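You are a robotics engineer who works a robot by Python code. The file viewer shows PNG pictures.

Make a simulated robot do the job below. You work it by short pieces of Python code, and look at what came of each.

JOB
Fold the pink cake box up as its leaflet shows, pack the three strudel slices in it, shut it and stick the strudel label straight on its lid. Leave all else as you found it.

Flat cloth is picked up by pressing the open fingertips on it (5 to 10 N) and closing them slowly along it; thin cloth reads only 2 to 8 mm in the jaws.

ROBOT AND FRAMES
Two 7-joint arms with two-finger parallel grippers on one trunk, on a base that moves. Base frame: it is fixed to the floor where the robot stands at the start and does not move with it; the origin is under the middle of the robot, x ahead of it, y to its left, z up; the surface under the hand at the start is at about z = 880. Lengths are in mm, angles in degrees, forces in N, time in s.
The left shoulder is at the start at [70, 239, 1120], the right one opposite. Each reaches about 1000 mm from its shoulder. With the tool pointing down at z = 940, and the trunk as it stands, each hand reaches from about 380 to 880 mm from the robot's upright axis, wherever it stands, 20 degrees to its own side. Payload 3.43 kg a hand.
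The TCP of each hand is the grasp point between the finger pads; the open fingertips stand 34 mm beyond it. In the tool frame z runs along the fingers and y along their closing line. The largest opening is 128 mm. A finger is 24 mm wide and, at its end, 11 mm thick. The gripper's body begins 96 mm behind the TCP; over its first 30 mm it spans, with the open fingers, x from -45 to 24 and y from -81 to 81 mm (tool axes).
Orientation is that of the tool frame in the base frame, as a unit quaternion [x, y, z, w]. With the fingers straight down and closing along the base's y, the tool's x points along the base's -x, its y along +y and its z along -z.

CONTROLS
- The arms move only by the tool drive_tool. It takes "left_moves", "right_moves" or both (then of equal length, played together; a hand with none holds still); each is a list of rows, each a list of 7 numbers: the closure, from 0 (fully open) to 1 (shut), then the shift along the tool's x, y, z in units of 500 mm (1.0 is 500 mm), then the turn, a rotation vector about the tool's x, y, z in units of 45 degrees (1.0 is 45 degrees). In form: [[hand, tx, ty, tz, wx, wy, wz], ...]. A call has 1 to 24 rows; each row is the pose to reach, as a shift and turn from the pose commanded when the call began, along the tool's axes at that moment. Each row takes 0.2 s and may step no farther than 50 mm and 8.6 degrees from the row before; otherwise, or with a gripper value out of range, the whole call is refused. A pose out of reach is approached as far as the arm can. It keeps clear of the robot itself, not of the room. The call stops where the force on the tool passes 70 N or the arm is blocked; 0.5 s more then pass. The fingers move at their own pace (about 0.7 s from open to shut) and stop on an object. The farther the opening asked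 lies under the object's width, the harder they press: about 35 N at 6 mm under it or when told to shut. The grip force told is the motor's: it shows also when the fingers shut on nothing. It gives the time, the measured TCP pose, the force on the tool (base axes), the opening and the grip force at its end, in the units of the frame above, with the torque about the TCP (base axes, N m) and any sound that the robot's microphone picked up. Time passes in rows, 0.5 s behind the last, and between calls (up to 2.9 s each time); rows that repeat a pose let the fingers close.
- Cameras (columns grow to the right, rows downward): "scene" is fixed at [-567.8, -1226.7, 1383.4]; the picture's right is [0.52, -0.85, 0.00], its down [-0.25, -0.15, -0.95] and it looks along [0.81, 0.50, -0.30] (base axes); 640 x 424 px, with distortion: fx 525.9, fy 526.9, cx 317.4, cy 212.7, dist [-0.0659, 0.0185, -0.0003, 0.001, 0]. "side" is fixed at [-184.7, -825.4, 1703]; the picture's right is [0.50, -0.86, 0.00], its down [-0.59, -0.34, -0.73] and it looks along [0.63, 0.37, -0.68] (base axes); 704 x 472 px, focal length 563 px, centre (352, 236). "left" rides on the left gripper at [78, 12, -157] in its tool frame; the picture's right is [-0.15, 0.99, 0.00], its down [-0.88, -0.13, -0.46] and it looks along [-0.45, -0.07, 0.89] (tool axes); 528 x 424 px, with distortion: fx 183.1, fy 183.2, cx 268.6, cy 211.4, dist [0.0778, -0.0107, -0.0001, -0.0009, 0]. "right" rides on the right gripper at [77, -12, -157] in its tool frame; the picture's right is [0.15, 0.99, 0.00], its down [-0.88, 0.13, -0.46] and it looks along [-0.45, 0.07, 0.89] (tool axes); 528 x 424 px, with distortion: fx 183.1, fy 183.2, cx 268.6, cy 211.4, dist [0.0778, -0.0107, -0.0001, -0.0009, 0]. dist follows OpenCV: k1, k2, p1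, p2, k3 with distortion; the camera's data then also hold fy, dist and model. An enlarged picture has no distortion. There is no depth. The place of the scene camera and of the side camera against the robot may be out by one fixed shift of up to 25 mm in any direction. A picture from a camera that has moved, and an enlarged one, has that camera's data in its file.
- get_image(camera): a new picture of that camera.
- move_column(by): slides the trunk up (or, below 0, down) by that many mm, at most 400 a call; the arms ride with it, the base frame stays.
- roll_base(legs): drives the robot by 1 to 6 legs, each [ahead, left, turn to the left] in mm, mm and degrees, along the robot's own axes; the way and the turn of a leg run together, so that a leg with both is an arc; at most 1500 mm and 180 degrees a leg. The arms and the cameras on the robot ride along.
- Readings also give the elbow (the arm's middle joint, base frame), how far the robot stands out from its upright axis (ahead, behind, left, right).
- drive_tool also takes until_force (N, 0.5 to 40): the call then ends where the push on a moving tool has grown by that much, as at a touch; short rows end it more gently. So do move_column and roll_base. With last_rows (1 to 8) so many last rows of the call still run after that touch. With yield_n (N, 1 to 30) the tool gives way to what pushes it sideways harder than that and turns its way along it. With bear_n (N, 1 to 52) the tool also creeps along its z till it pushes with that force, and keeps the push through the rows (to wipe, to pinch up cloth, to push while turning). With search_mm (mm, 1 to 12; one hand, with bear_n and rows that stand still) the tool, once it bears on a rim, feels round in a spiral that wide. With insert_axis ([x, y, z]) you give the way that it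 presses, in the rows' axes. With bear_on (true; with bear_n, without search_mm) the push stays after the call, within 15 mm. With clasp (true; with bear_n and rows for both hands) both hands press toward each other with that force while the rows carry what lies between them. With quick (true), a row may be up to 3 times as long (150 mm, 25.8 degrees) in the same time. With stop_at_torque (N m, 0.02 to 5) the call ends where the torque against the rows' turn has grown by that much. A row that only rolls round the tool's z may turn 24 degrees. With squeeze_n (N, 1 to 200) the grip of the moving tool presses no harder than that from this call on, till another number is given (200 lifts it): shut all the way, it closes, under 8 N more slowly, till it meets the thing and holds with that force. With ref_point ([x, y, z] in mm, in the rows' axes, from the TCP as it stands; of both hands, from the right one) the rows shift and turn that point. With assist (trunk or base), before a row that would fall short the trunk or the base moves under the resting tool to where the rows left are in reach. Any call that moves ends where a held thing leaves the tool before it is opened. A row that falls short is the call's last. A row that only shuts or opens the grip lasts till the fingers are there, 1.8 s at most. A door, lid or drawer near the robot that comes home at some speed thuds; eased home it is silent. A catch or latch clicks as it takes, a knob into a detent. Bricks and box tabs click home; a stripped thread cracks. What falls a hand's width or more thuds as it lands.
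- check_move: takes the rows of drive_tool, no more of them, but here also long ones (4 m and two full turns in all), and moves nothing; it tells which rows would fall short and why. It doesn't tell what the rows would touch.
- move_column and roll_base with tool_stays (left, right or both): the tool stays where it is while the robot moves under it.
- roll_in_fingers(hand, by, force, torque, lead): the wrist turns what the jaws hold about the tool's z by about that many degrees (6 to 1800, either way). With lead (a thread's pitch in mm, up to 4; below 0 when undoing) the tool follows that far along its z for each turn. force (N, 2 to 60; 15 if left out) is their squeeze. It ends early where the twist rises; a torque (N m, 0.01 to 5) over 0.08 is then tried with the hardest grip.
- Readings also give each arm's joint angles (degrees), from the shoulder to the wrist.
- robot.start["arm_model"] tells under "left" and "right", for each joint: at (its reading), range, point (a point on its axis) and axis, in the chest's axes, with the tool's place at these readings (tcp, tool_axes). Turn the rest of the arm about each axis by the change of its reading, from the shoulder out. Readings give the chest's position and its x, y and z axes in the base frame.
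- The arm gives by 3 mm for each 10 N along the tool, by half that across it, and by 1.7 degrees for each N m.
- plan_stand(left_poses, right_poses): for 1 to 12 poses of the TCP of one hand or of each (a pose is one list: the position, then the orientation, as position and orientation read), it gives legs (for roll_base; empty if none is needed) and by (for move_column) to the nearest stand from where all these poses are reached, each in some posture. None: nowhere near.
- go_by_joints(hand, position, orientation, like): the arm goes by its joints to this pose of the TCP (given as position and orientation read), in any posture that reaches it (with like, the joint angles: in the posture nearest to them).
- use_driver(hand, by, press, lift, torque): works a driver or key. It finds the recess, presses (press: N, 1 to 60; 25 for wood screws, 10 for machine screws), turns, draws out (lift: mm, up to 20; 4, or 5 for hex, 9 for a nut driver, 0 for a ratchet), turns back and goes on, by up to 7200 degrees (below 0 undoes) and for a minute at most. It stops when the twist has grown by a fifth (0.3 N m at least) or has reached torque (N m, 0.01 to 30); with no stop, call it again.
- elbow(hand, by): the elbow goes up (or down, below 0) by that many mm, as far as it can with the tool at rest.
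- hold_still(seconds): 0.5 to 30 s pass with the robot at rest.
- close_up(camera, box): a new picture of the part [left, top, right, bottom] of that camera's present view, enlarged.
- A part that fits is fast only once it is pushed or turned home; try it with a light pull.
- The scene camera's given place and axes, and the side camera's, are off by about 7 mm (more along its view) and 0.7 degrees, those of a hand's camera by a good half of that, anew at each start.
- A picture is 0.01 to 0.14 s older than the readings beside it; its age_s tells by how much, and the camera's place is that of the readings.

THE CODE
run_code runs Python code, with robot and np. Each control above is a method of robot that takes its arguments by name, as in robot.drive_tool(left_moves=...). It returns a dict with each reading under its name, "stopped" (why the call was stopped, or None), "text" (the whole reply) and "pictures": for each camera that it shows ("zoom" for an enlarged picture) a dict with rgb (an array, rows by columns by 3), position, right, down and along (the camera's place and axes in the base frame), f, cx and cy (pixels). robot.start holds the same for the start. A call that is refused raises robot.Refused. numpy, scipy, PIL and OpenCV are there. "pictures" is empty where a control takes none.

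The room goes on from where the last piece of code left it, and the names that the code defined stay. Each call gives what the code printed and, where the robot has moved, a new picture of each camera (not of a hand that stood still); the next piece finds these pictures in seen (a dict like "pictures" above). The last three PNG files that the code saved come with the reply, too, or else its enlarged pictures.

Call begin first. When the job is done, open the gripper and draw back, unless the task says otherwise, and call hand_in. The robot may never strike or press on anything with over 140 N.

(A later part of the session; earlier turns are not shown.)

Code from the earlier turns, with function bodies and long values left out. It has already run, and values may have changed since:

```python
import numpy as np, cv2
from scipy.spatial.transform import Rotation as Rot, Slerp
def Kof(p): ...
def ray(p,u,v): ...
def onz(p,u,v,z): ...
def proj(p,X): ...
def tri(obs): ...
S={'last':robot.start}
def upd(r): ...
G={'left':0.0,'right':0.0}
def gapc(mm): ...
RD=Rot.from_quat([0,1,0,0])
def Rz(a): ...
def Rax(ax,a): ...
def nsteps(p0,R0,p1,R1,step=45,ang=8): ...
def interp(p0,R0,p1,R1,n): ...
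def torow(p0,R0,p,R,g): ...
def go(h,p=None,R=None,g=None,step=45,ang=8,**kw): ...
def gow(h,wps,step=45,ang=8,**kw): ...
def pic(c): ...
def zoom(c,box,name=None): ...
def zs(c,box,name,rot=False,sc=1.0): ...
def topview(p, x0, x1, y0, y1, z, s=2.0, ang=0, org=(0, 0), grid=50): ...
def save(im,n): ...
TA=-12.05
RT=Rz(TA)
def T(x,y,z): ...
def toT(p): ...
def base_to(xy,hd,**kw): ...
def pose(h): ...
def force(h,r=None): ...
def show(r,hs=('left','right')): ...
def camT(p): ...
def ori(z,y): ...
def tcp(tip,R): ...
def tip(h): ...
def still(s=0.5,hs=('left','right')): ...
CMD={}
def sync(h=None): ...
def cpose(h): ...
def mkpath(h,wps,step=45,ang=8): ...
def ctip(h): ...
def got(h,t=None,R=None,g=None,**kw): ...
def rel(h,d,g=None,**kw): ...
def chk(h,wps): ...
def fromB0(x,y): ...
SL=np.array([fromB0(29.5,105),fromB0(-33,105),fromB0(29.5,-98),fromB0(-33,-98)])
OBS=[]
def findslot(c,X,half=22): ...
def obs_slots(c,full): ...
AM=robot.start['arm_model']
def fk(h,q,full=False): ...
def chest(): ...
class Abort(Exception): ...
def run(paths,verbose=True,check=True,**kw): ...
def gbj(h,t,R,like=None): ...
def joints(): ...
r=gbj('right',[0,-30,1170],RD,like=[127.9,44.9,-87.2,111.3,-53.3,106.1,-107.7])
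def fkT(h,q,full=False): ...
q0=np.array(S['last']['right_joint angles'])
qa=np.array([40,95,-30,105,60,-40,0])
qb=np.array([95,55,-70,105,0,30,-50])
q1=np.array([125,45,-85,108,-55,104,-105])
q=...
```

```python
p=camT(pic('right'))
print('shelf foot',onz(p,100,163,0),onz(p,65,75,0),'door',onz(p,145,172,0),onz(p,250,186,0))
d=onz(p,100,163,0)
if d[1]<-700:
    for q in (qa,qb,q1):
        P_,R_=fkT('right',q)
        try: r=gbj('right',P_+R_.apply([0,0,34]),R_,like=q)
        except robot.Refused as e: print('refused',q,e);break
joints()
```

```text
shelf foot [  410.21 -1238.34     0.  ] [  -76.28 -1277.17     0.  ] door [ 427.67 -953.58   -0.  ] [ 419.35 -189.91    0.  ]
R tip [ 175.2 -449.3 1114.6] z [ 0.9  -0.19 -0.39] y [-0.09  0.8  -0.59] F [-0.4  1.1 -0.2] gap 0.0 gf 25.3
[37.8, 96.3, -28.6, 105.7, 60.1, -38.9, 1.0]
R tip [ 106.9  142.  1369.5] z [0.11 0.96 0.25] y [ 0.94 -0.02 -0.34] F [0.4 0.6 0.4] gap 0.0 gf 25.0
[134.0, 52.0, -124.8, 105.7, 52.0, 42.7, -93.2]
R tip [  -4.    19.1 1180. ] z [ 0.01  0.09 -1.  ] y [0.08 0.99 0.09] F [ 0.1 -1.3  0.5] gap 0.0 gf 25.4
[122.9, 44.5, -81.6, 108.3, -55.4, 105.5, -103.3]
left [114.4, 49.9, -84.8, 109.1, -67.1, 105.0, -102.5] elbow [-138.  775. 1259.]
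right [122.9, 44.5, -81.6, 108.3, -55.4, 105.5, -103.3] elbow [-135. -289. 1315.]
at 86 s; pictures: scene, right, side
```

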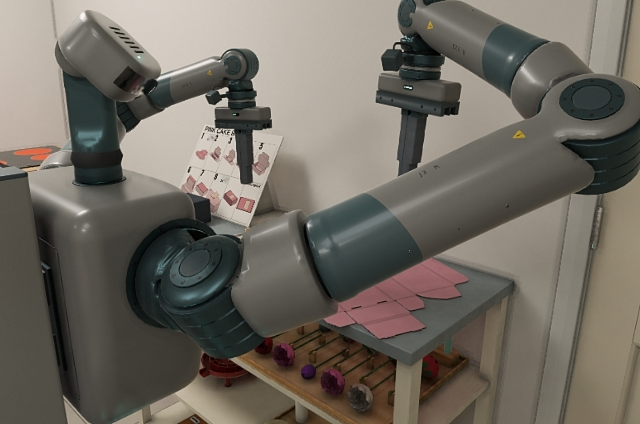

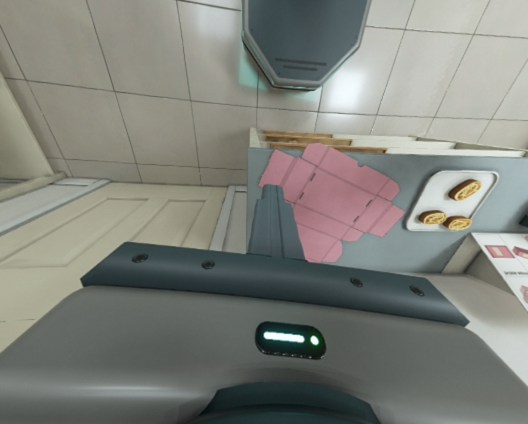

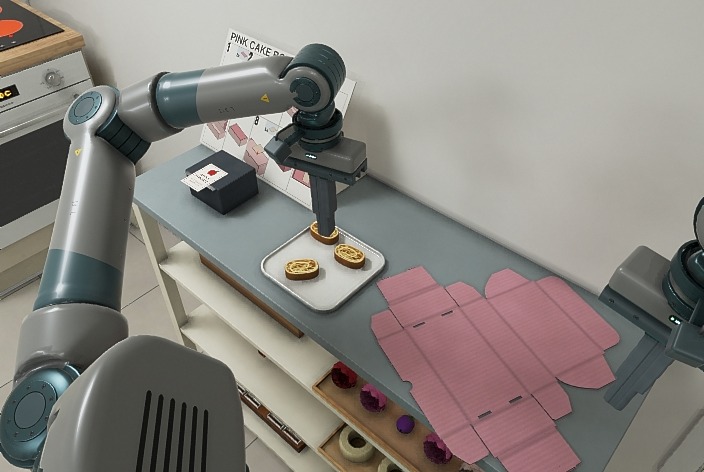

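```python
for t,R in [([160,250,960],Rz(-10)*RD),([170,240,930],Rz(-70)*RD),([170,220,930],Rz(25)*RD),([130,250,960],Rz(0)*Rax([0,1,0],-30)*RD),([130,250,960],Rz(-110)*Rax([0,1,0],-15)*RD)]:
    try: got('right',t,R,1.0,verbose=False)
    except Abort: continue
    still(0.5,[])
    obs_slots('right',camT(pic('right')))
got('right',[150,25,960],RD);got('right',[150,25,895],RD)
r=rel('right',[0,0,-30],step=5,until_force=3)
got('right',[100,-50,1000],RD)
for c in('scene',): obs_slots(c,camT(pic(c)))
from scipy.optimize import least_squares
cams=['left','right','side']
def res(x):
    Xs=np.c_[x[:8].reshape(4,2),np.full(4,883.)];out=[]
    for ob in OBS:
        if ob['c'] not in cams: continue
        j=cams.index(ob['c']);dt=x[8+6*j:11+6*j];dr=x[11+6*j:14+6*j]
        o=ob['o']+ob['R']@dt;d=ob['R']@Rot.from_rotvec(np.radians(dr)).apply(ob['R'].T@ob['d'])
        v=Xs[ob['i']]-o;out+=list((v-d*(v@d))/(0.5+np.linalg.norm(v)/500))
    for j in range(3):
        out+=list(x[8+6*j:11+6*j]/(3 if j<2 else 12))+list(x[11+6*j:14+6*j]/(0.4 if j<2 else .7))
    return np.array(out)
s=least_squares(res,np.r_[SL[:,:2].ravel(),np.zeros(18)],loss='soft_l1')
print(s.x[:8].reshape(4,2),s.x[8:].reshape(3,6),np.sqrt(np.mean(s.fun**2)))
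CAL={c:s.x[8+6*j:14+6*j] for j,c in enumerate(cams)}
SLc=s.x[:8].reshape(4,2)
save(np.zeros((8,8,3),np.uint8),'a')
```

```text
right 0 [-1.6 -3.5] 109 | right 1 [-0.5 -4. ] 110 | right 2 [-0.5 -1.2] 109 | right 3 [ 0.8 -2. ] 110 | 
right 0 [ 2.6 -4.4] 111 | right 1 [ 3.6 -5. ] 112 | right 2 [ 3.8 -2.1] 110 | right 3 [ 5.2 -2.7] 112 | 
right 1 [-1.9 -6. ] 110 | right 2 [-2.1 -4.2] 109 | right 3 [-1.  -4.8] 111 | 
right 0 [-1.4 -3.6] 107 | right 1 [-0.2 -4.2] 109 | right 2 [-0.8 -1.5] 109 | right 3 [ 0.7 -2.5] 111 | 
right 0 [ 2.2 -5.9] 111 | right 1 [ 3.3 -6.5] 111 | right 3 [ 4.9 -4.1] 109 | 
R tip [149.3  24.  959.5] z [-0. -0. -1.] y [ 0.  1. -0.] F [ 0.5 -1.3  0.3] gap 0.0 gf 25.1
R tip [150.   23.5 894.3] z [ 0.  0. -1.] y [0. 1. 0.] F [-0.3 -0.2 -0.1] gap 0.0 gf 24.8
R tip [150.5  23.6 880. ] z [ 0.  0. -1.] y [0. 1. 0.] F [ 0.1 -0.9  0.2] gap 0.0 gf 25.1
STOPPED stopped in row 5 (right hand): the force on the tool changed by as much as was asked; the commanded pose now lies on the row's line, as far along as the tool got
R tip [ 99.1 -50.1 999.4] z [ 0.  0. -1.] y [0. 1. 0.] F [-0.4  0.1  0.2] gap 0.0 gf 25.1

[[196.37 336.67]
 [138.93 359.74]
 [120.42 147.64]
 [ 62.85 170.86]] [[  1.34   0.68  -0.28  -0.11  -0.04  -0.16]
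 [ -1.39  -0.3   -3.5   -0.44  -0.42  -0.04]
 [ -3.55  -0.54 -11.77   0.25  -0.04   0.3 ]] 0.44022383802727005
at 109 s; pictures: scene, right, side, a.png
```

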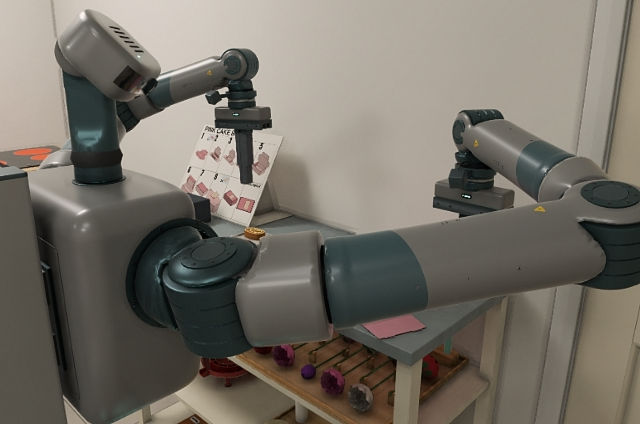

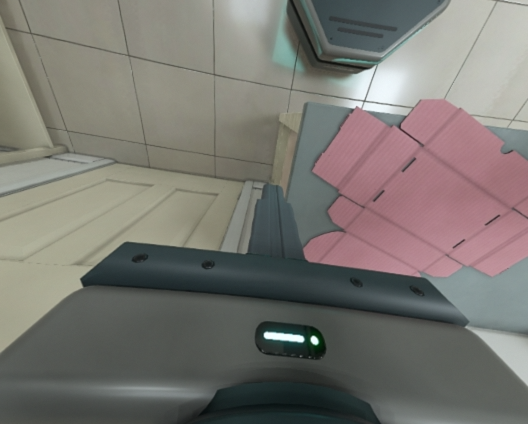

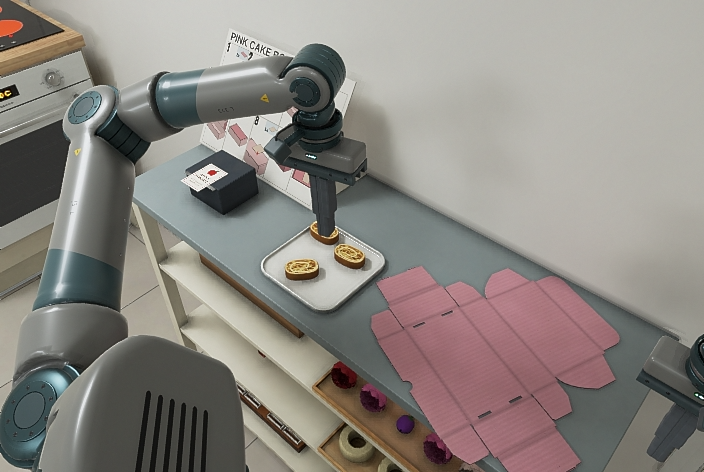

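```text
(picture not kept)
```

```python
def cal(p,c):
    q=camT(p)
    if c in CAL:
        M=np.stack([q['right'],q['down'],q['along']],1);q['position']=q['position']+M@CAL[c][:3]
        M=M@Rot.from_rotvec(np.radians(CAL[c][3:])).as_matrix()
        q['right'],q['down'],q['along']=M.T
    return q
def cp(c): return cal(pic(c),c)
def cz(c,box): return cal(zoom(c,box),c)
def czat(c,pts,m=8,full=None):
    full=full or cp(c);uv=proj(full,pts);H,W=full['rgb'].shape[:2]
    l,t=np.maximum(uv.min(0)-m,0);r,b=np.minimum(uv.max(0)+m,[W,H])
    return cz(c,[l,t,r,b])
BX={'o':SLc.mean(0),'a':-21.9}
def B(x,y,z=0): return np.r_[BX['o'],880.4]+Rz(BX['a']).apply([x,y,z])
def toB(p): return Rz(-BX['a']).apply(np.array(p,float)-np.r_[BX['o'],880.4])
def RB(): return Rz(BX['a'])
def bview(c,x0,x1,y0,y1,z=2.5,s=4,grid=10,p=None):
    p=p or czat(c,[B(x,y,z) for x in(x0,x1) for y in(y0,y1)])
    return topview(p,x0,x1,y0,y1,880.4+z,s=s,ang=BX['a'],org=BX['o'],grid=grid)
got('right',B(60,-160,90),Rz(-25)*RD)
save(bview('right',-130,70,-250,-70,s=5,grid=20),'a')
got('right',B(240,-60,120),Rz(-22)*RD,0.0)
save(bview('right',40,300,-170,20,s=4,grid=20),'b')
got('right',[130,20,1000],RD)
p=cz('right',[100,20,420,240])
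save(topview(p,-30,200,-40,200,880.4,s=4,grid=20),'c')
```

```text
R tip [125.9  83.9 969.8] z [-0. -0. -1.] y [ 0.42  0.91 -0.  ] F [ 0.3  0.4 -0.8] gap 0.0 gf 25.5
R tip [329.8 109.2 999.9] z [-0.  0. -1.] y [ 0.38  0.93 -0.  ] F [ 0.6 -0.2  0. ] gap 128.3 gf 0.1
R tip [ 129.    19.4 1000.1] z [ 0.  0. -1.] y [0. 1. 0.] F [-0.1 -0.8 -0.2] gap 128.3 gf 0.1
at 115 s; pictures: scene, right, side, a.png, b.png, c.png
```

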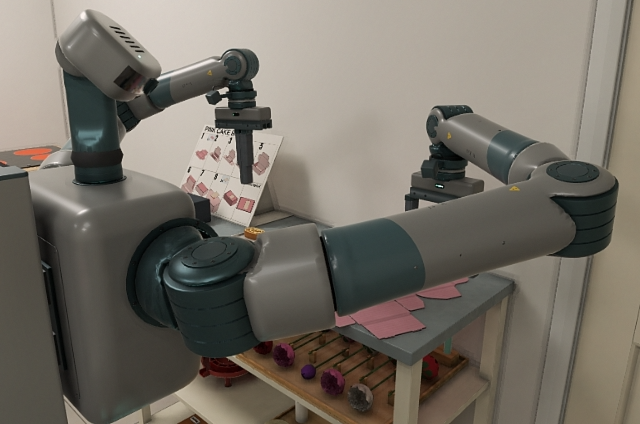

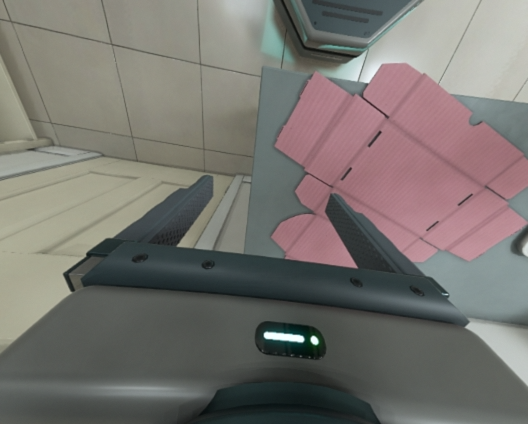

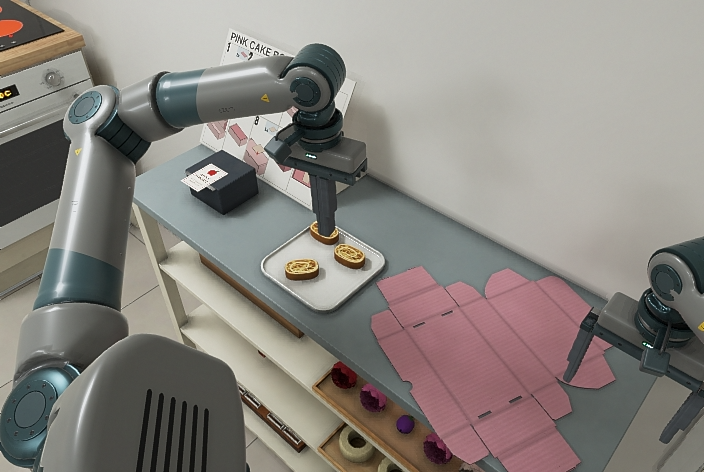

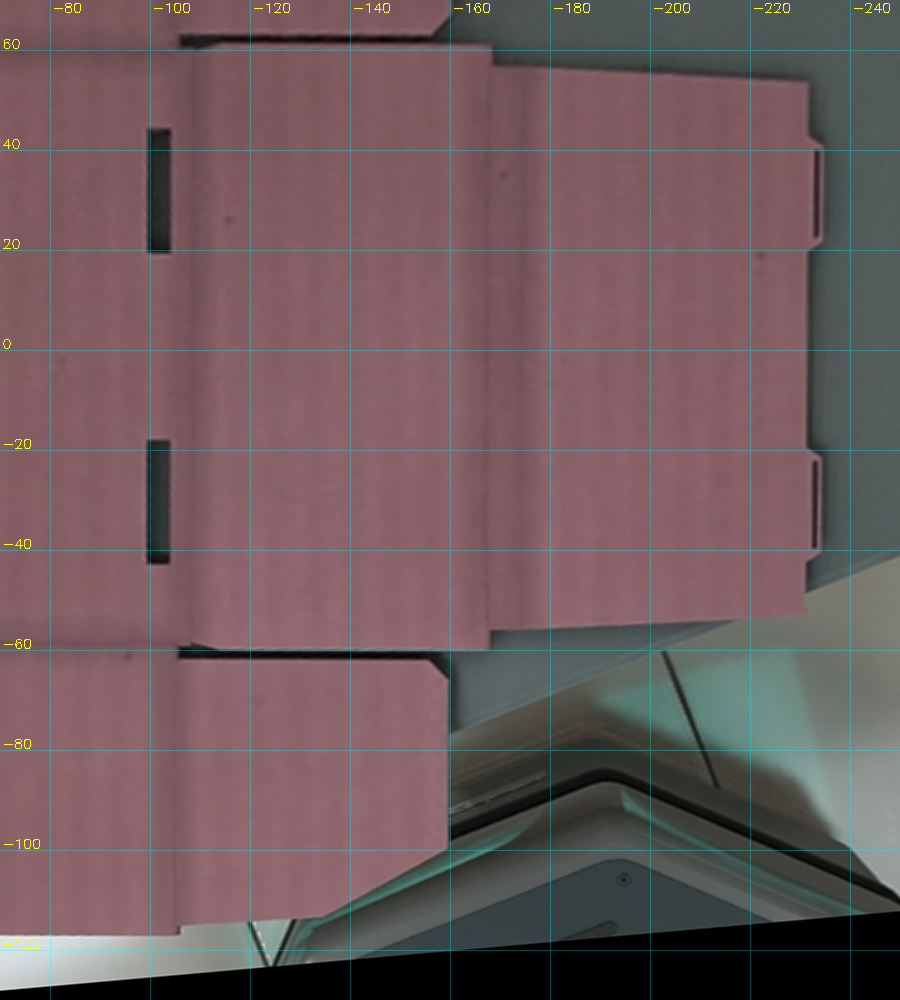

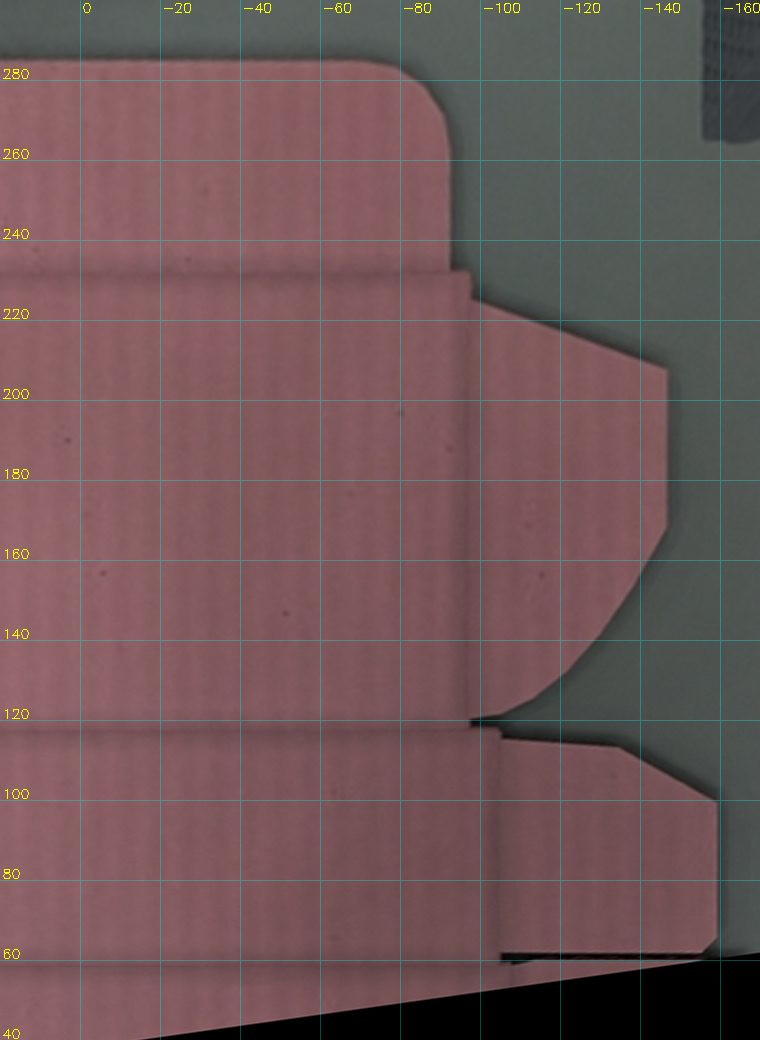

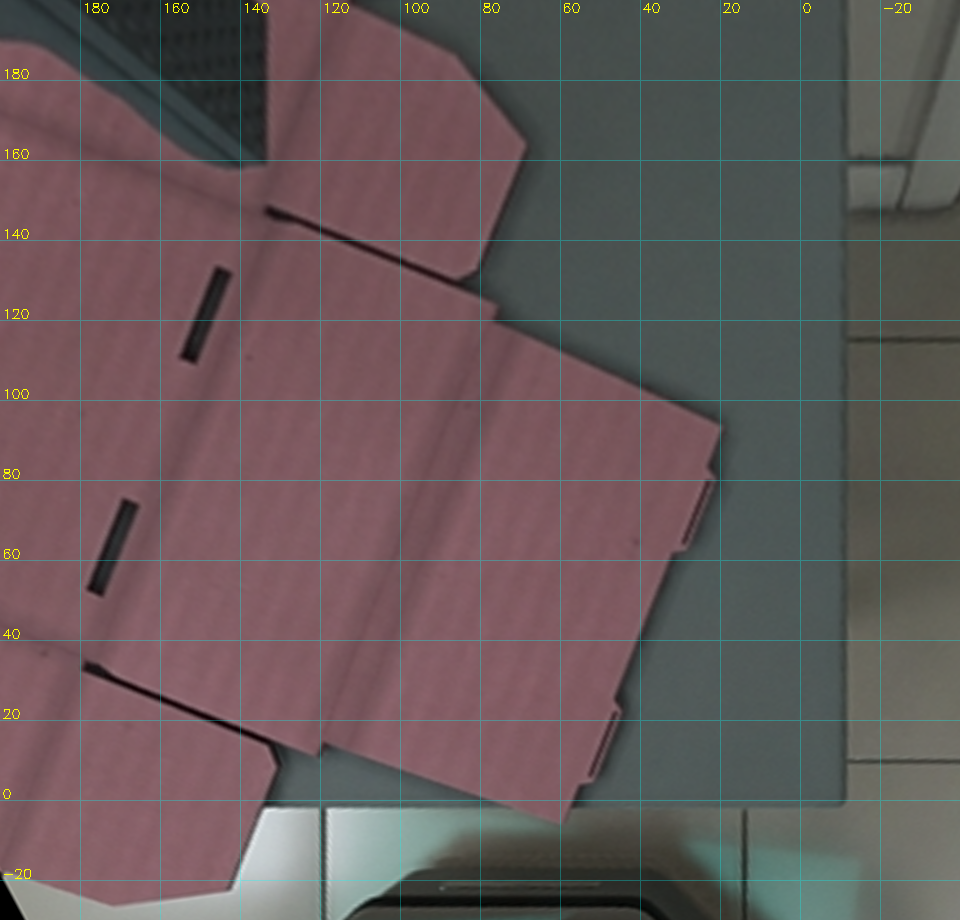

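```python
rel('right',[0,0,80])
r=base_to(T(-510,80,0),TA);sync()
got('left',B(20,0,60),RB()*RD,gapc(110))
got('left',B(20,0,8),RB()*RD)
r=rel('left',[0,0,-12],step=3,until_force=3)
rel('left',[0,0,-1.5]);still(0.5,['left']);joints()
```

```text
R tip [ 128.6   19.1 1080.3] z [-0. -0. -1.] y [-0.  1. -0.] F [-0.5  0.5  0.3] gap 128.3 gf 0.1
[-264.4, -744.1, -12.0] None T [-511.55   78.95    0.  ]
L tip [147.7 244.8 942.1] z [-0.  0. -1.] y [0.38 0.93 0.  ] F [ 0.6  0.4 -1.1] gap 109.8 gf 0.0
L tip [148.3 244.5 888.9] z [ 0.  0. -1.] y [0.38 0.93 0.  ] F [ 0.2  0.6 -0.1] gap 109.8 gf 0.0
L tip [147.5 245.  882.2] z [ 0.  0. -1.] y [0.38 0.93 0.  ] F [0.5 0.  0.9] gap 109.7 gf 0.1
STOPPED stopped in row 4 (left hand): the force on the tool changed by as much as was asked; the commanded pose now lies on the row's line, as far along as the tool got
L tip [147.4 245.  882.2] z [ 0.  0. -1.] y [0.38 0.93 0.  ] F [-0.5 -0.2  2. ] gap 109.9 gf 0.8
L tip [147.4 245.  882.2] z [ 0.  0. -1.] y [0.38 0.93 0.  ] F [-0.8 -1.3  2.9] gap 109.9 gf 0.4
left [92.4, 31.0, -90.8, 89.7, -88.1, 90.3, -143.4] elbow [ -60.  515. 1150.]
right [112.0, 37.3, -89.6, 93.9, -71.5, 102.0, -121.4] elbow [-109. -390. 1273.]
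at 124 s; pictures: scene, right, left, side
```

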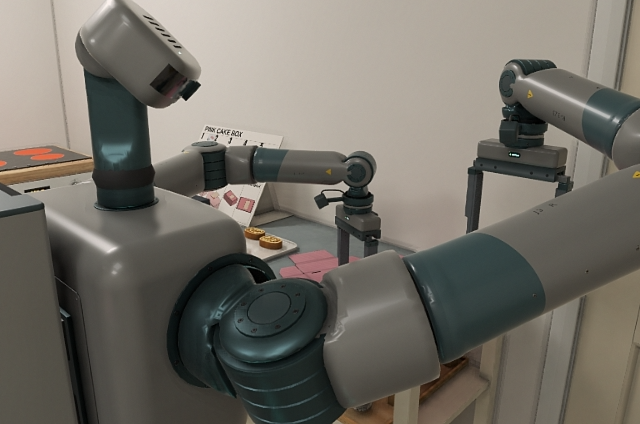

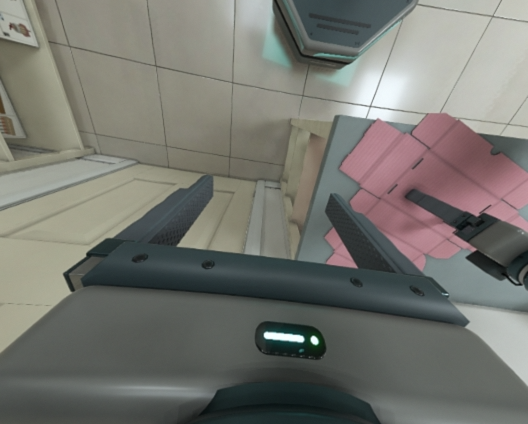

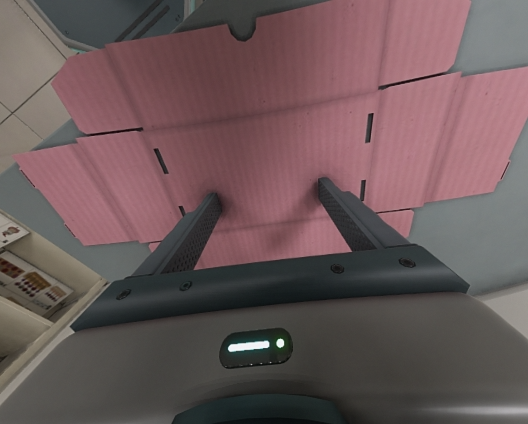

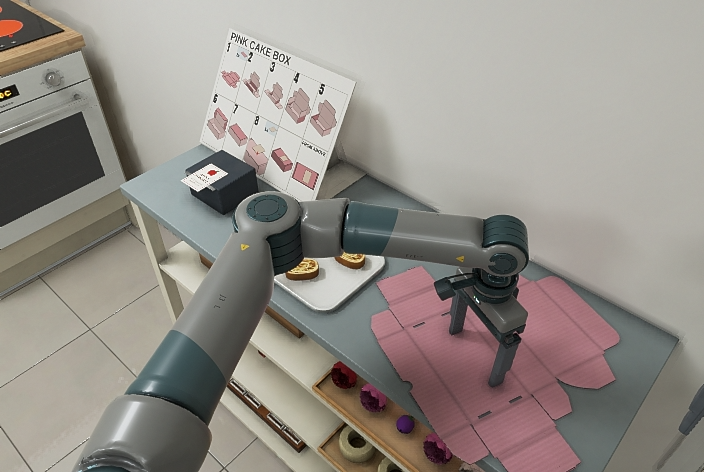

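```python
got('right',[60,-260,1060],RD)
rel('left',[0,0,-1.8])
z=ctip('left')[2];print(z)
got('left',[130,200,z],Rz(-15)*RD,step=12,ang=2)
# automatic slot finder for box pose
def boxpose(c,z=2.5,full=None,upd_=True,idx=(0,1,2,3),search=14):
    full=full or cp(c);loc=np.array([[31,101.85],[-31,101.85],[31,-101.85],[-31,-101.85]]);A=[];Bm=[]
    for i in idx:
        X=B(*loc[i],z);uv=proj(full,X)[0];H,W=full['rgb'].shape[:2]
        if not(15<uv[0]<W-15 and 12<uv[1]<H-12): continue
        zz=czat(c,[X+np.array([a,b,0]) for a in(-28,28) for b in(-28,28)],m=2,full=full)
        tv=topview(zz,-30,30,-30,30,X[2],s=6,org=X[:2],grid=0).astype(float)
        pk=(tv[...,0]-tv[...,1])/(tv.sum(2)/3+20);m=(pk<np.percentile(pk,70)*0.55).astype(np.uint8)
        k,lab,st,cen=cv2.connectedComponentsWithStats(m)
        for j in range(1,k):
            if 85<st[j,4]/36<135 and np.linalg.norm(cen[j]-180)/6<search and st[j,0]>0 and st[j,1]>0 and st[j,0]+st[j,2]<360 and st[j,1]+st[j,3]<360:
                A.append(loc[i]);Bm.append([X[0]+30-cen[j][1]/6,X[1]+30-cen[j][0]/6]);break
    if len(A)<2: print('slots found',len(A));return None
    A=np.array(A);Bm=np.array(Bm);a0=A-A.mean(0);b0=Bm-Bm.mean(0)
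    a=np.degrees(np.arctan2((a0[:,0]*b0[:,1]-a0[:,1]*b0[:,0]).sum(),(a0*b0).sum()))
    o=Bm.mean(0)-Rz(a).apply([*A.mean(0),0])[:2]
    print('box',np.round(o,1),round(a,2),'n',len(A))
    if upd_: BX['o']=o;BX['a']=a
    return o,a
BX['a']=-15;BX['o']=np.array([130,200])-Rz(-15).apply([20,0,0])[:2];print(BX)
boxpose('left')
save(np.zeros((8,8,3),np.uint8),'a')
```

```text
R tip [  57.6 -262.3 1058.1] z [-0. -0. -1.] y [-0.  1. -0.] F [ 0.3  0.1 -0.6] gap 128.3 gf 0.1
L tip [147.3 244.7 882.2] z [ 0.  0. -1.] y [0.38 0.93 0.  ] F [-0.7  0.6  5.1] gap 109.8 gf 0.1
878.9000000000001
L tip [131.4 200.5 883.1] z [ 0.  0. -1.] y [0.26 0.97 0.  ] F [ 1.1  3.1 10.3] gap 109.7 gf 0.1
{'o': array([110.68, 205.18]), 'a': -15}
slots found 0
at 128 s; pictures: scene, right, left, side, a.png
```

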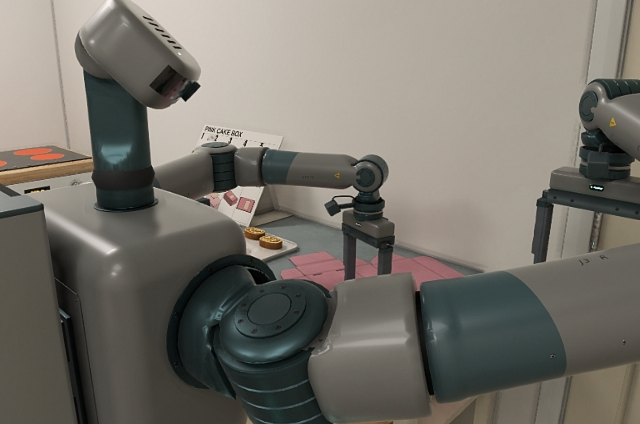

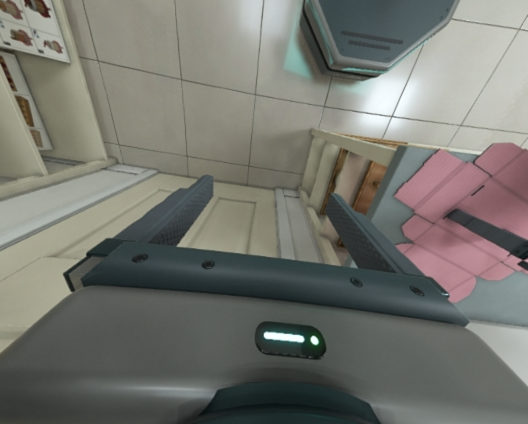

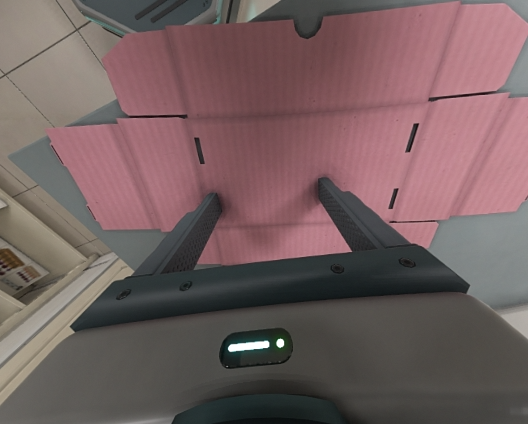

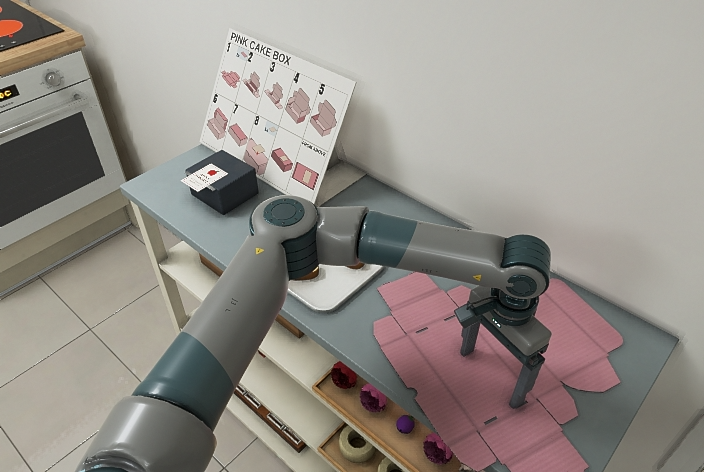

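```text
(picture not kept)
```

```python
rel('left',[0,0,60])
BX['a']=-21;BX['o']=np.array([125,245])
boxpose('left',search=22);boxpose('left')
p=cp('left')
save(topview(p,-80,250,-40,520,882,s=2,grid=20),'a')
```

```text
L tip [131.  199.4 939.6] z [-0.  0. -1.] y [ 0.26  0.97 -0.  ] F [ 0.7 -0.  -0.2] gap 109.8 gf 0.1
box [124.9 240.7] -20.44 n 4
box [124.9 240.7] -20.45 n 4
at 129 s; pictures: scene, left, side, a.png
```

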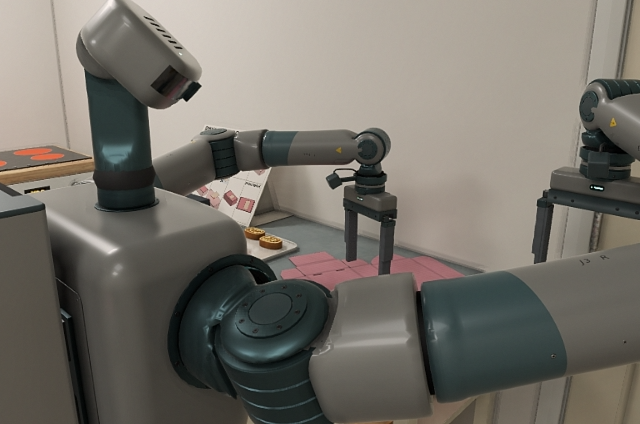

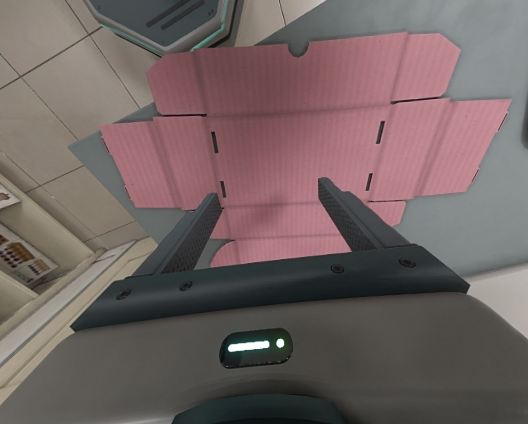

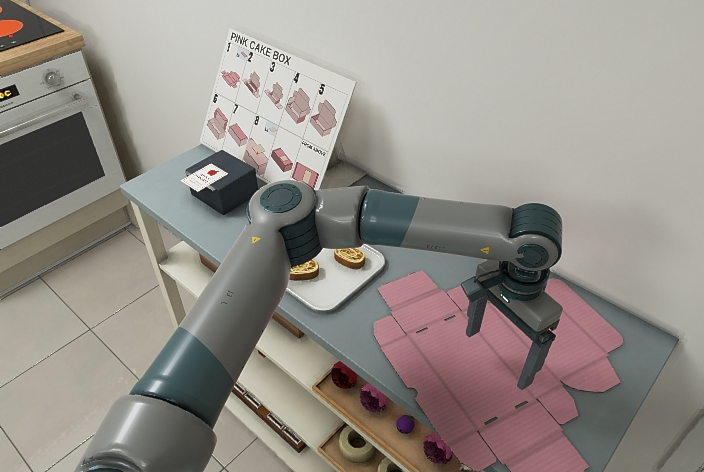

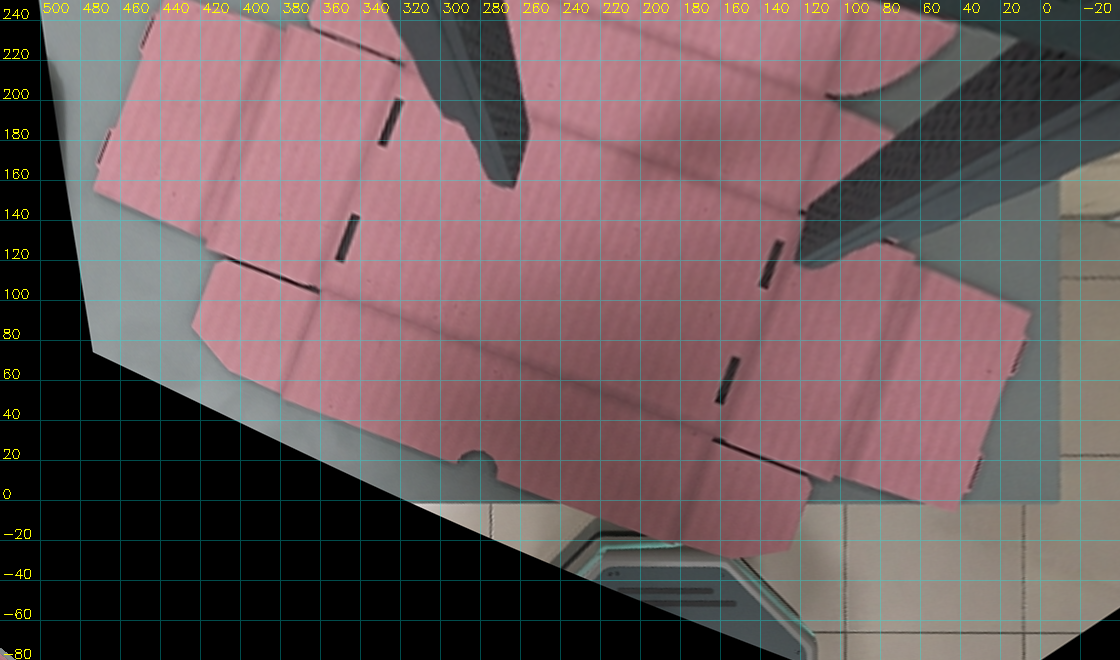

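```python
got('left',[150,330,1050],RD)
r=base_to(T(-600,80,0),TA);sync()
def hz(az,el=0,up=1):
    z=[np.cos(np.radians(az))*np.cos(np.radians(el)),np.sin(np.radians(az))*np.cos(np.radians(el)),-np.sin(np.radians(el))]
    return ori(z,[0,0,up])
joints()
for up in(1,-1):
    chk('right',[([-60,0,1000],hz(35,45,up)),([-80,110,882],hz(30,0,up)),([-10,152,882],hz(30,0,up)),([-38,-40,882],hz(50,0,up))])
```

```text
L tip [ 149.7  330.4 1051.6] z [ 0.   -0.01 -1.  ] y [-0.    1.   -0.01] F [-0.2  0.3  0.1] gap 109.8 gf 0.1
[-352.7, -720.2, -11.9] None T [-602.9    83.88    0.  ]
left [106.3, 37.2, -87.7, 84.1, -78.2, 102.9, -131.6] elbow [-188.  556. 1239.]
right [111.3, 54.0, -89.8, 100.9, -74.2, 104.3, -131.1] elbow [-269. -483. 1238.]
right hand would fall short: row 2, 3, 4 (row 2: joint 4 at its end (1 is at the shoulder); short by 170.0 mm and 44.0 degrees; another posture of the arm reaches the last pose; with assist the robot looks for a place from which the rows are in reach)
right hand would fall short: row 2, 3, 4 (row 2: joint 4 at its end (1 is at the shoulder); short by 171.0 mm and 53.0 degrees; another posture of the arm reaches the last pose; with assist the robot looks for a place from which the rows are in reach)
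at 132 s; pictures: scene, right, left, side
```

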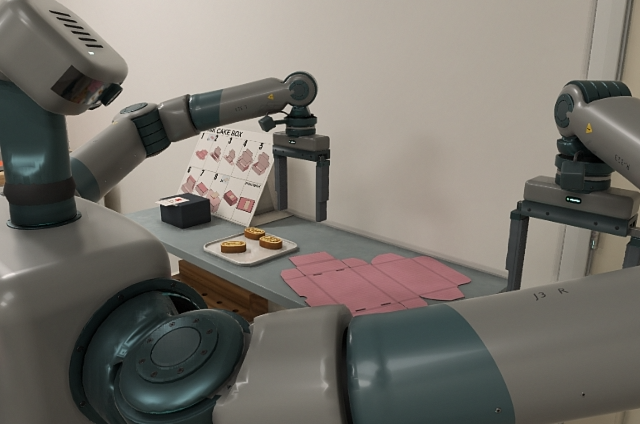

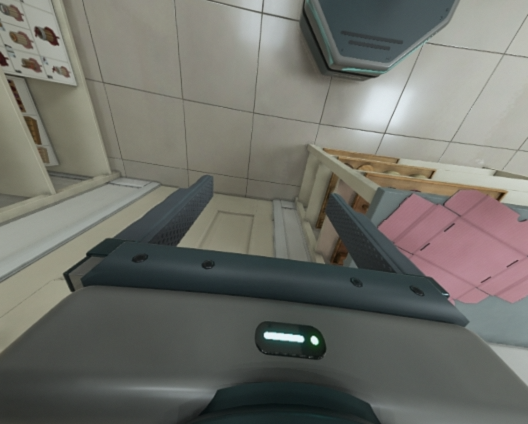

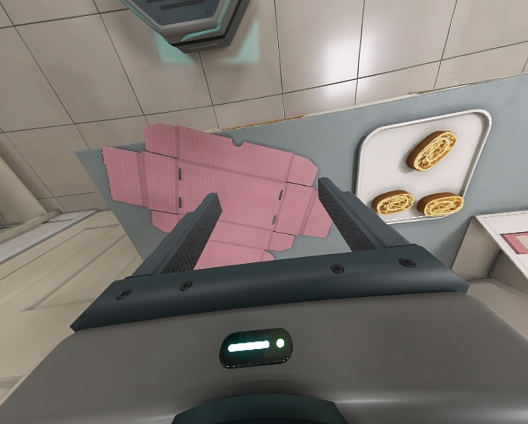

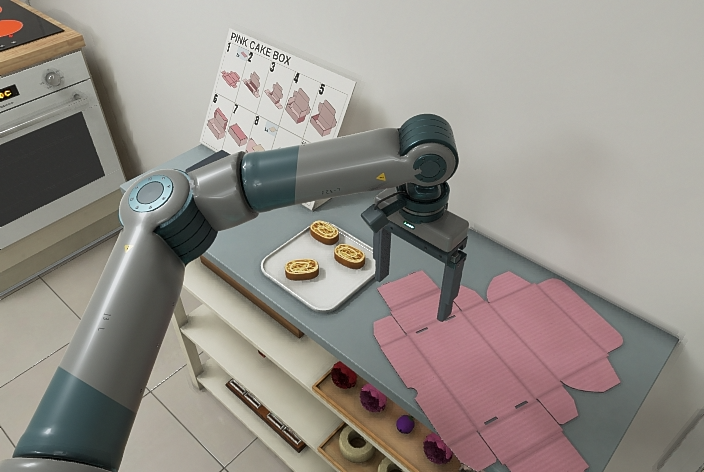

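```python
LIM=np.array(AM['left']['range'])
def rodr(a,t):
    K=np.array([[0,-a[2],a[1]],[a[2],0,-a[0]],[-a[1],a[0],0]]);return np.eye(3)+np.sin(t)*K+(1-np.cos(t))*K@K
_M={h:([np.array(a)/np.linalg.norm(a) for a in AM[h]['axis']],np.array(AM[h]['point']),np.array(AM[h]['at']),np.array(AM[h]['tcp']),Rot.from_matrix(np.array(AM[h]['tool_axes']).T).as_matrix()) for h in AM}
def fkm(h,q):
    ax,pt,at,tc,Rt=_M[h];R=np.eye(3);t=np.zeros(3);pts=[];axs=[]
    for i in range(7):
        pts.append(R@pt[i]+t);axs.append(R@ax[i]);Ri=rodr(ax[i],np.radians(q[i]-at[i]))
        t=R@(pt[i]-Ri@pt[i])+t;R=R@Ri
    return R@tc+t,R@Rt,np.array(pts),np.array(axs)
def chestT(base=None,cz_=None):
    c,A=chest();Rc=RT.inv()*Rot.from_matrix(A.T);cT=toT(c)
    if base is not None: cT=np.array([base[0],base[1],cT[2]]);Rc=Rz(base[2] if len(base)>2 else 0)
    if cz_ is not None: cT[2]=cz_
    return cT,Rc
def ik(h,t,R,q0,it=60,center=0.0,ch=None):
    cT,Rc=ch or chestT();P=Rc.inv().apply(tcp(t,R)-cT);Rd=(Rc.inv()*R).as_matrix();q=np.array(q0,float)
    for k in range(it):
        p,Rm,pts,axs=fkm(h,q);e=np.r_[(P-p)/300,Rot.from_matrix(Rd@Rm.T).as_rotvec()]
        J=np.r_[np.cross(axs,p-pts).T/300,axs.T];Jp=J.T@np.linalg.inv(J@J.T+1e-4*np.eye(6))
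        dq=Jp@e
        if center and k<it-10:
            u=(q-LIM.mean(1))/(np.ptp(LIM,axis=1)/2);dq+=(np.eye(7)-Jp@J)@(-center*u**3)
        elif np.linalg.norm(e)<1e-3: break
        dq*=min(1,0.4/(np.abs(dq).max()+1e-9));q=np.clip(q+np.degrees(dq),LIM[:,0],LIM[:,1])
    return q,np.linalg.norm(e),cT+Rc.apply(pts)
def iks(h,t,R,n=25,ch=None,pr=True):
    rng=np.random.default_rng(0);out=[]
    for i in range(n):
        q,e,pts=ik(h,t,R,rng.uniform(LIM[:,0]*0.8+LIM[:,1]*0.2,LIM[:,0]*.2+LIM[:,1]*.8),center=0.3,ch=ch)
        if e<3e-3 and all(np.abs(q-o[0]).max()>25 for o in out): out.append((q,pts))
    out.sort(key=lambda o:-np.minimum(o[0]-LIM[:,0],LIM[:,1]-o[0]).min())
    if pr:
        for q,pts in out[:4]: print('  ',np.round(q),'margin',round(np.minimum(q-LIM[:,0],LIM[:,1]-q).min()),'elb',np.round(pts[3]),'wr',np.round(pts[5]))
    return out
for up in(1,-1):
    for t,R in [([-10,152,882],hz(30,0,up)),([-38,-40,882],hz(50,0,up))]:
        print(up,t);iks('right',t,R)
```

```text
1 [-10, 152, 882]
   [  2.   1. -32. 125.  -4. -36.  95.] margin 19 elb [-487. -145.  711.] wr [-244.   17.  882.]
   [ 34.  25. -73. 125. 143.  56. -20.] margin 19 elb [-300. -308.  810.] wr [-244.   17.  882.]
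   [  70.   23. -115.  125.  -38.  -81. -165.] margin 7 elb [-154. -293.  984.] wr [-244.   17.  882.]
1 [-38, -40, 882]
   [  38.   63.  -74.  125.  -79.  -17. -135.] margin 19 elb [-386. -523.  970.] wr [-211. -247.  882.]
   [   7.   49.  -29.  125. -105.   10. -119.] margin 19 elb [-466. -467.  851.] wr [-212. -247.  882.]
   [ 11.  53. -36. 125.  61.  -5.  77.] margin 19 elb [-452. -485.  875.] wr [-212. -247.  882.]
   [ -0.  34. -11. 125.  81. -30.  49.] margin 19 elb [-501. -388.  779.] wr [-212. -247.  882.]
-1 [-10, 152, 882]
   [ 16.  16. -51. 125. -27. -43. -46.] margin 19 elb [-394. -252.  742.] wr [-244.   17.  882.]
   [  -7.  -19.  -16.  125. -157.   41.   52.] margin 4 elb [-548.   -6.  735.] wr [-244.   17.  882.]
   [  67.   24. -112.  125.  142.   79. -168.] margin 4 elb [-165. -301.  967.] wr [-244.   17.  882.]
-1 [-38, -40, 882]
   [ 16.  56. -44. 125. -21.  -3. -19.] margin 19 elb [-437. -499.  898.] wr [-212. -247.  882.]
   [   2.   40.  -18.  125. -100.   22.   53.] margin 19 elb [-489. -425.  807.] wr [-211. -247.  882.]
   [ 24.  60. -54. 125. -71.  -8.  33.] margin 19 elb [-417. -511.  927.] wr [-211. -247.  882.]
   [ 15.  55. -42. 125.   8.  -2. -48.] margin 19 elb [-440. -496.  893.] wr [-212. -247.  882.]
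at 132 s; pictures: none, as the robot has not moved
```

```python
r=base_to(T(-520,100,0),TA);sync()
RLe=RB()*Rz(90)*RD
got('left',B(0,203,60),RLe,0.0)
boxpose('left')
got('left',B(0,203,8),RB()*Rz(90)*RD,0.0)
r=rel('left',[0,0,-14],step=3,until_force=2.5)
still(0.5,['left']);print(S['last']['left_ft_torque'])
p=zs('left',[170,150,370,250],'a',sc=2)
```

```text
[-265.8, -721.5, -12.0] None T [-517.64  100.75    0.  ]
L tip [196.  431.7 938.9] z [-0.  0. -1.] y [-0.94  0.35  0.  ] F [0.4 0.5 0.1] gap 128.2 gf 0.0
box [125.7 242.5] -20.43 n 2
L tip [196.6 432.2 889.7] z [-0. -0. -1.] y [-0.94  0.35  0.  ] F [-0.3  0.5  0. ] gap 128.2 gf 0.0
L tip [196.  431.9 879.8] z [ 0.  0. -1.] y [-0.94  0.35  0.  ] F [ 0.3 -0.3  0.5] gap 128.2 gf 0.1
STOPPED stopped in row 5 (left hand): the force on the tool changed by as much as was asked; the commanded pose now lies on the row's line, as far along as the tool got
L tip [195.9 431.9 879.9] z [-0. -0. -1.] y [-0.94  0.35  0.  ] F [ 0.4 -0.1  0.5] gap 128.2 gf 0.0
[0.02, 0.06, -0.05]
at 140 s; pictures: scene, right, left, side, a.png
```

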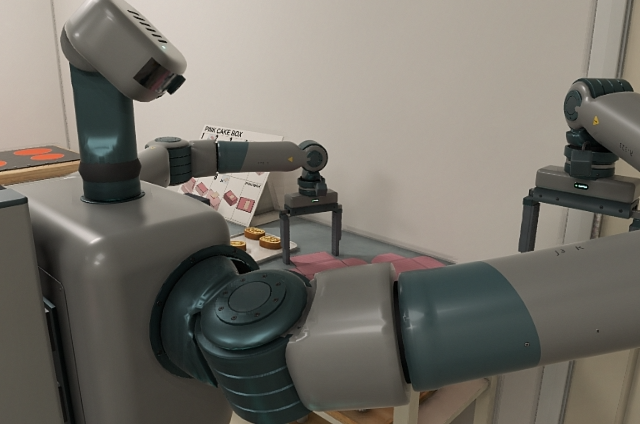

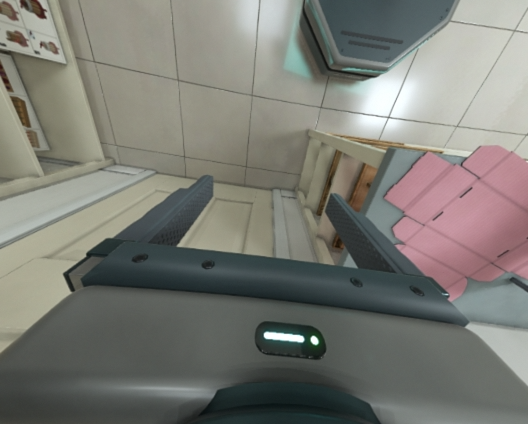

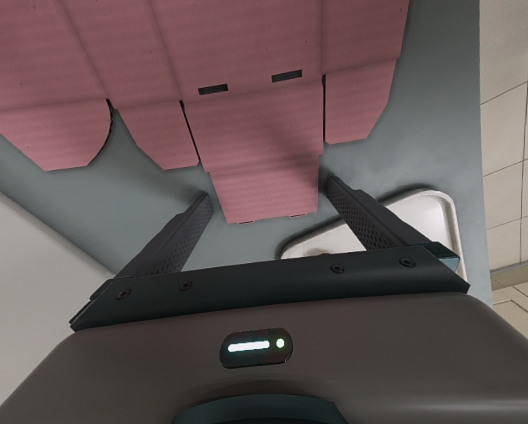

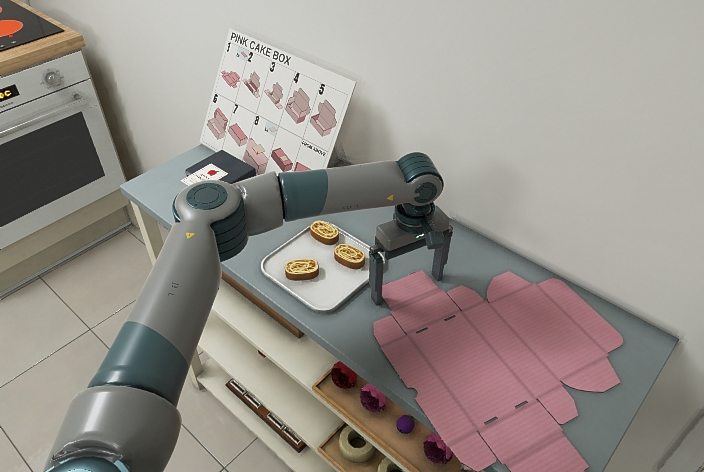

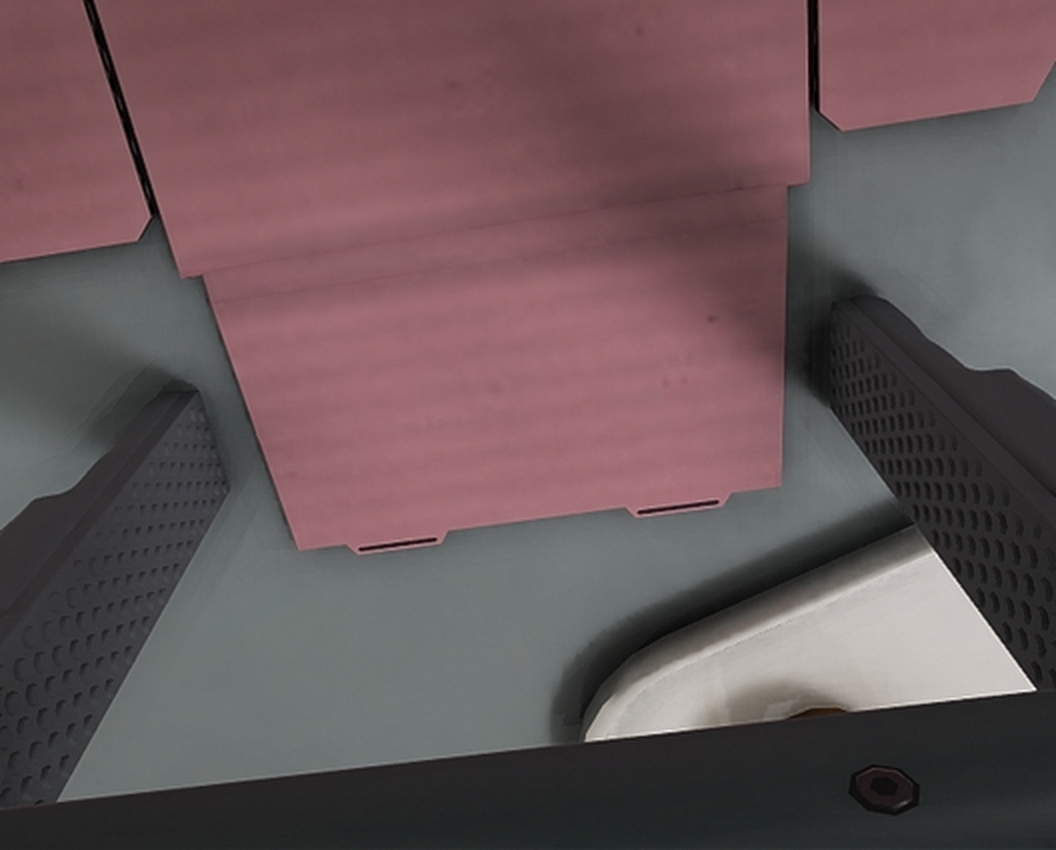

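```python
def grip(h,g,n=1,**kw):
    p,R=CMD[h];return run({h:[(p,R,g)]*n},check=False,**kw)
r=grip('left',gapc(100),3,squeeze_n=12)
still(0.5,['left'])
r=rel('left',[0,0,1.5]);
boxpose('left')
p=zs('left',[170,150,370,250],'a',sc=2)
```

```text
L tip [195.9 432.3 880. ] z [-0. -0. -1.] y [-0.94  0.35  0.  ] F [-0.4  1.   0.8] gap 109.5 gf 9.6
L tip [195.9 432.3 880. ] z [-0. -0. -1.] y [-0.94  0.35  0.  ] F [0.  0.7 0.5] gap 109.5 gf 10.1
L tip [196.1 433.  881.3] z [-0. -0. -1.] y [-0.94  0.35  0.  ] F [ 0.9  0.1 -0.1] gap 109.5 gf 9.7
box [125.  242.1] -19.94 n 2
at 143 s; pictures: scene, left, side, a.png
```

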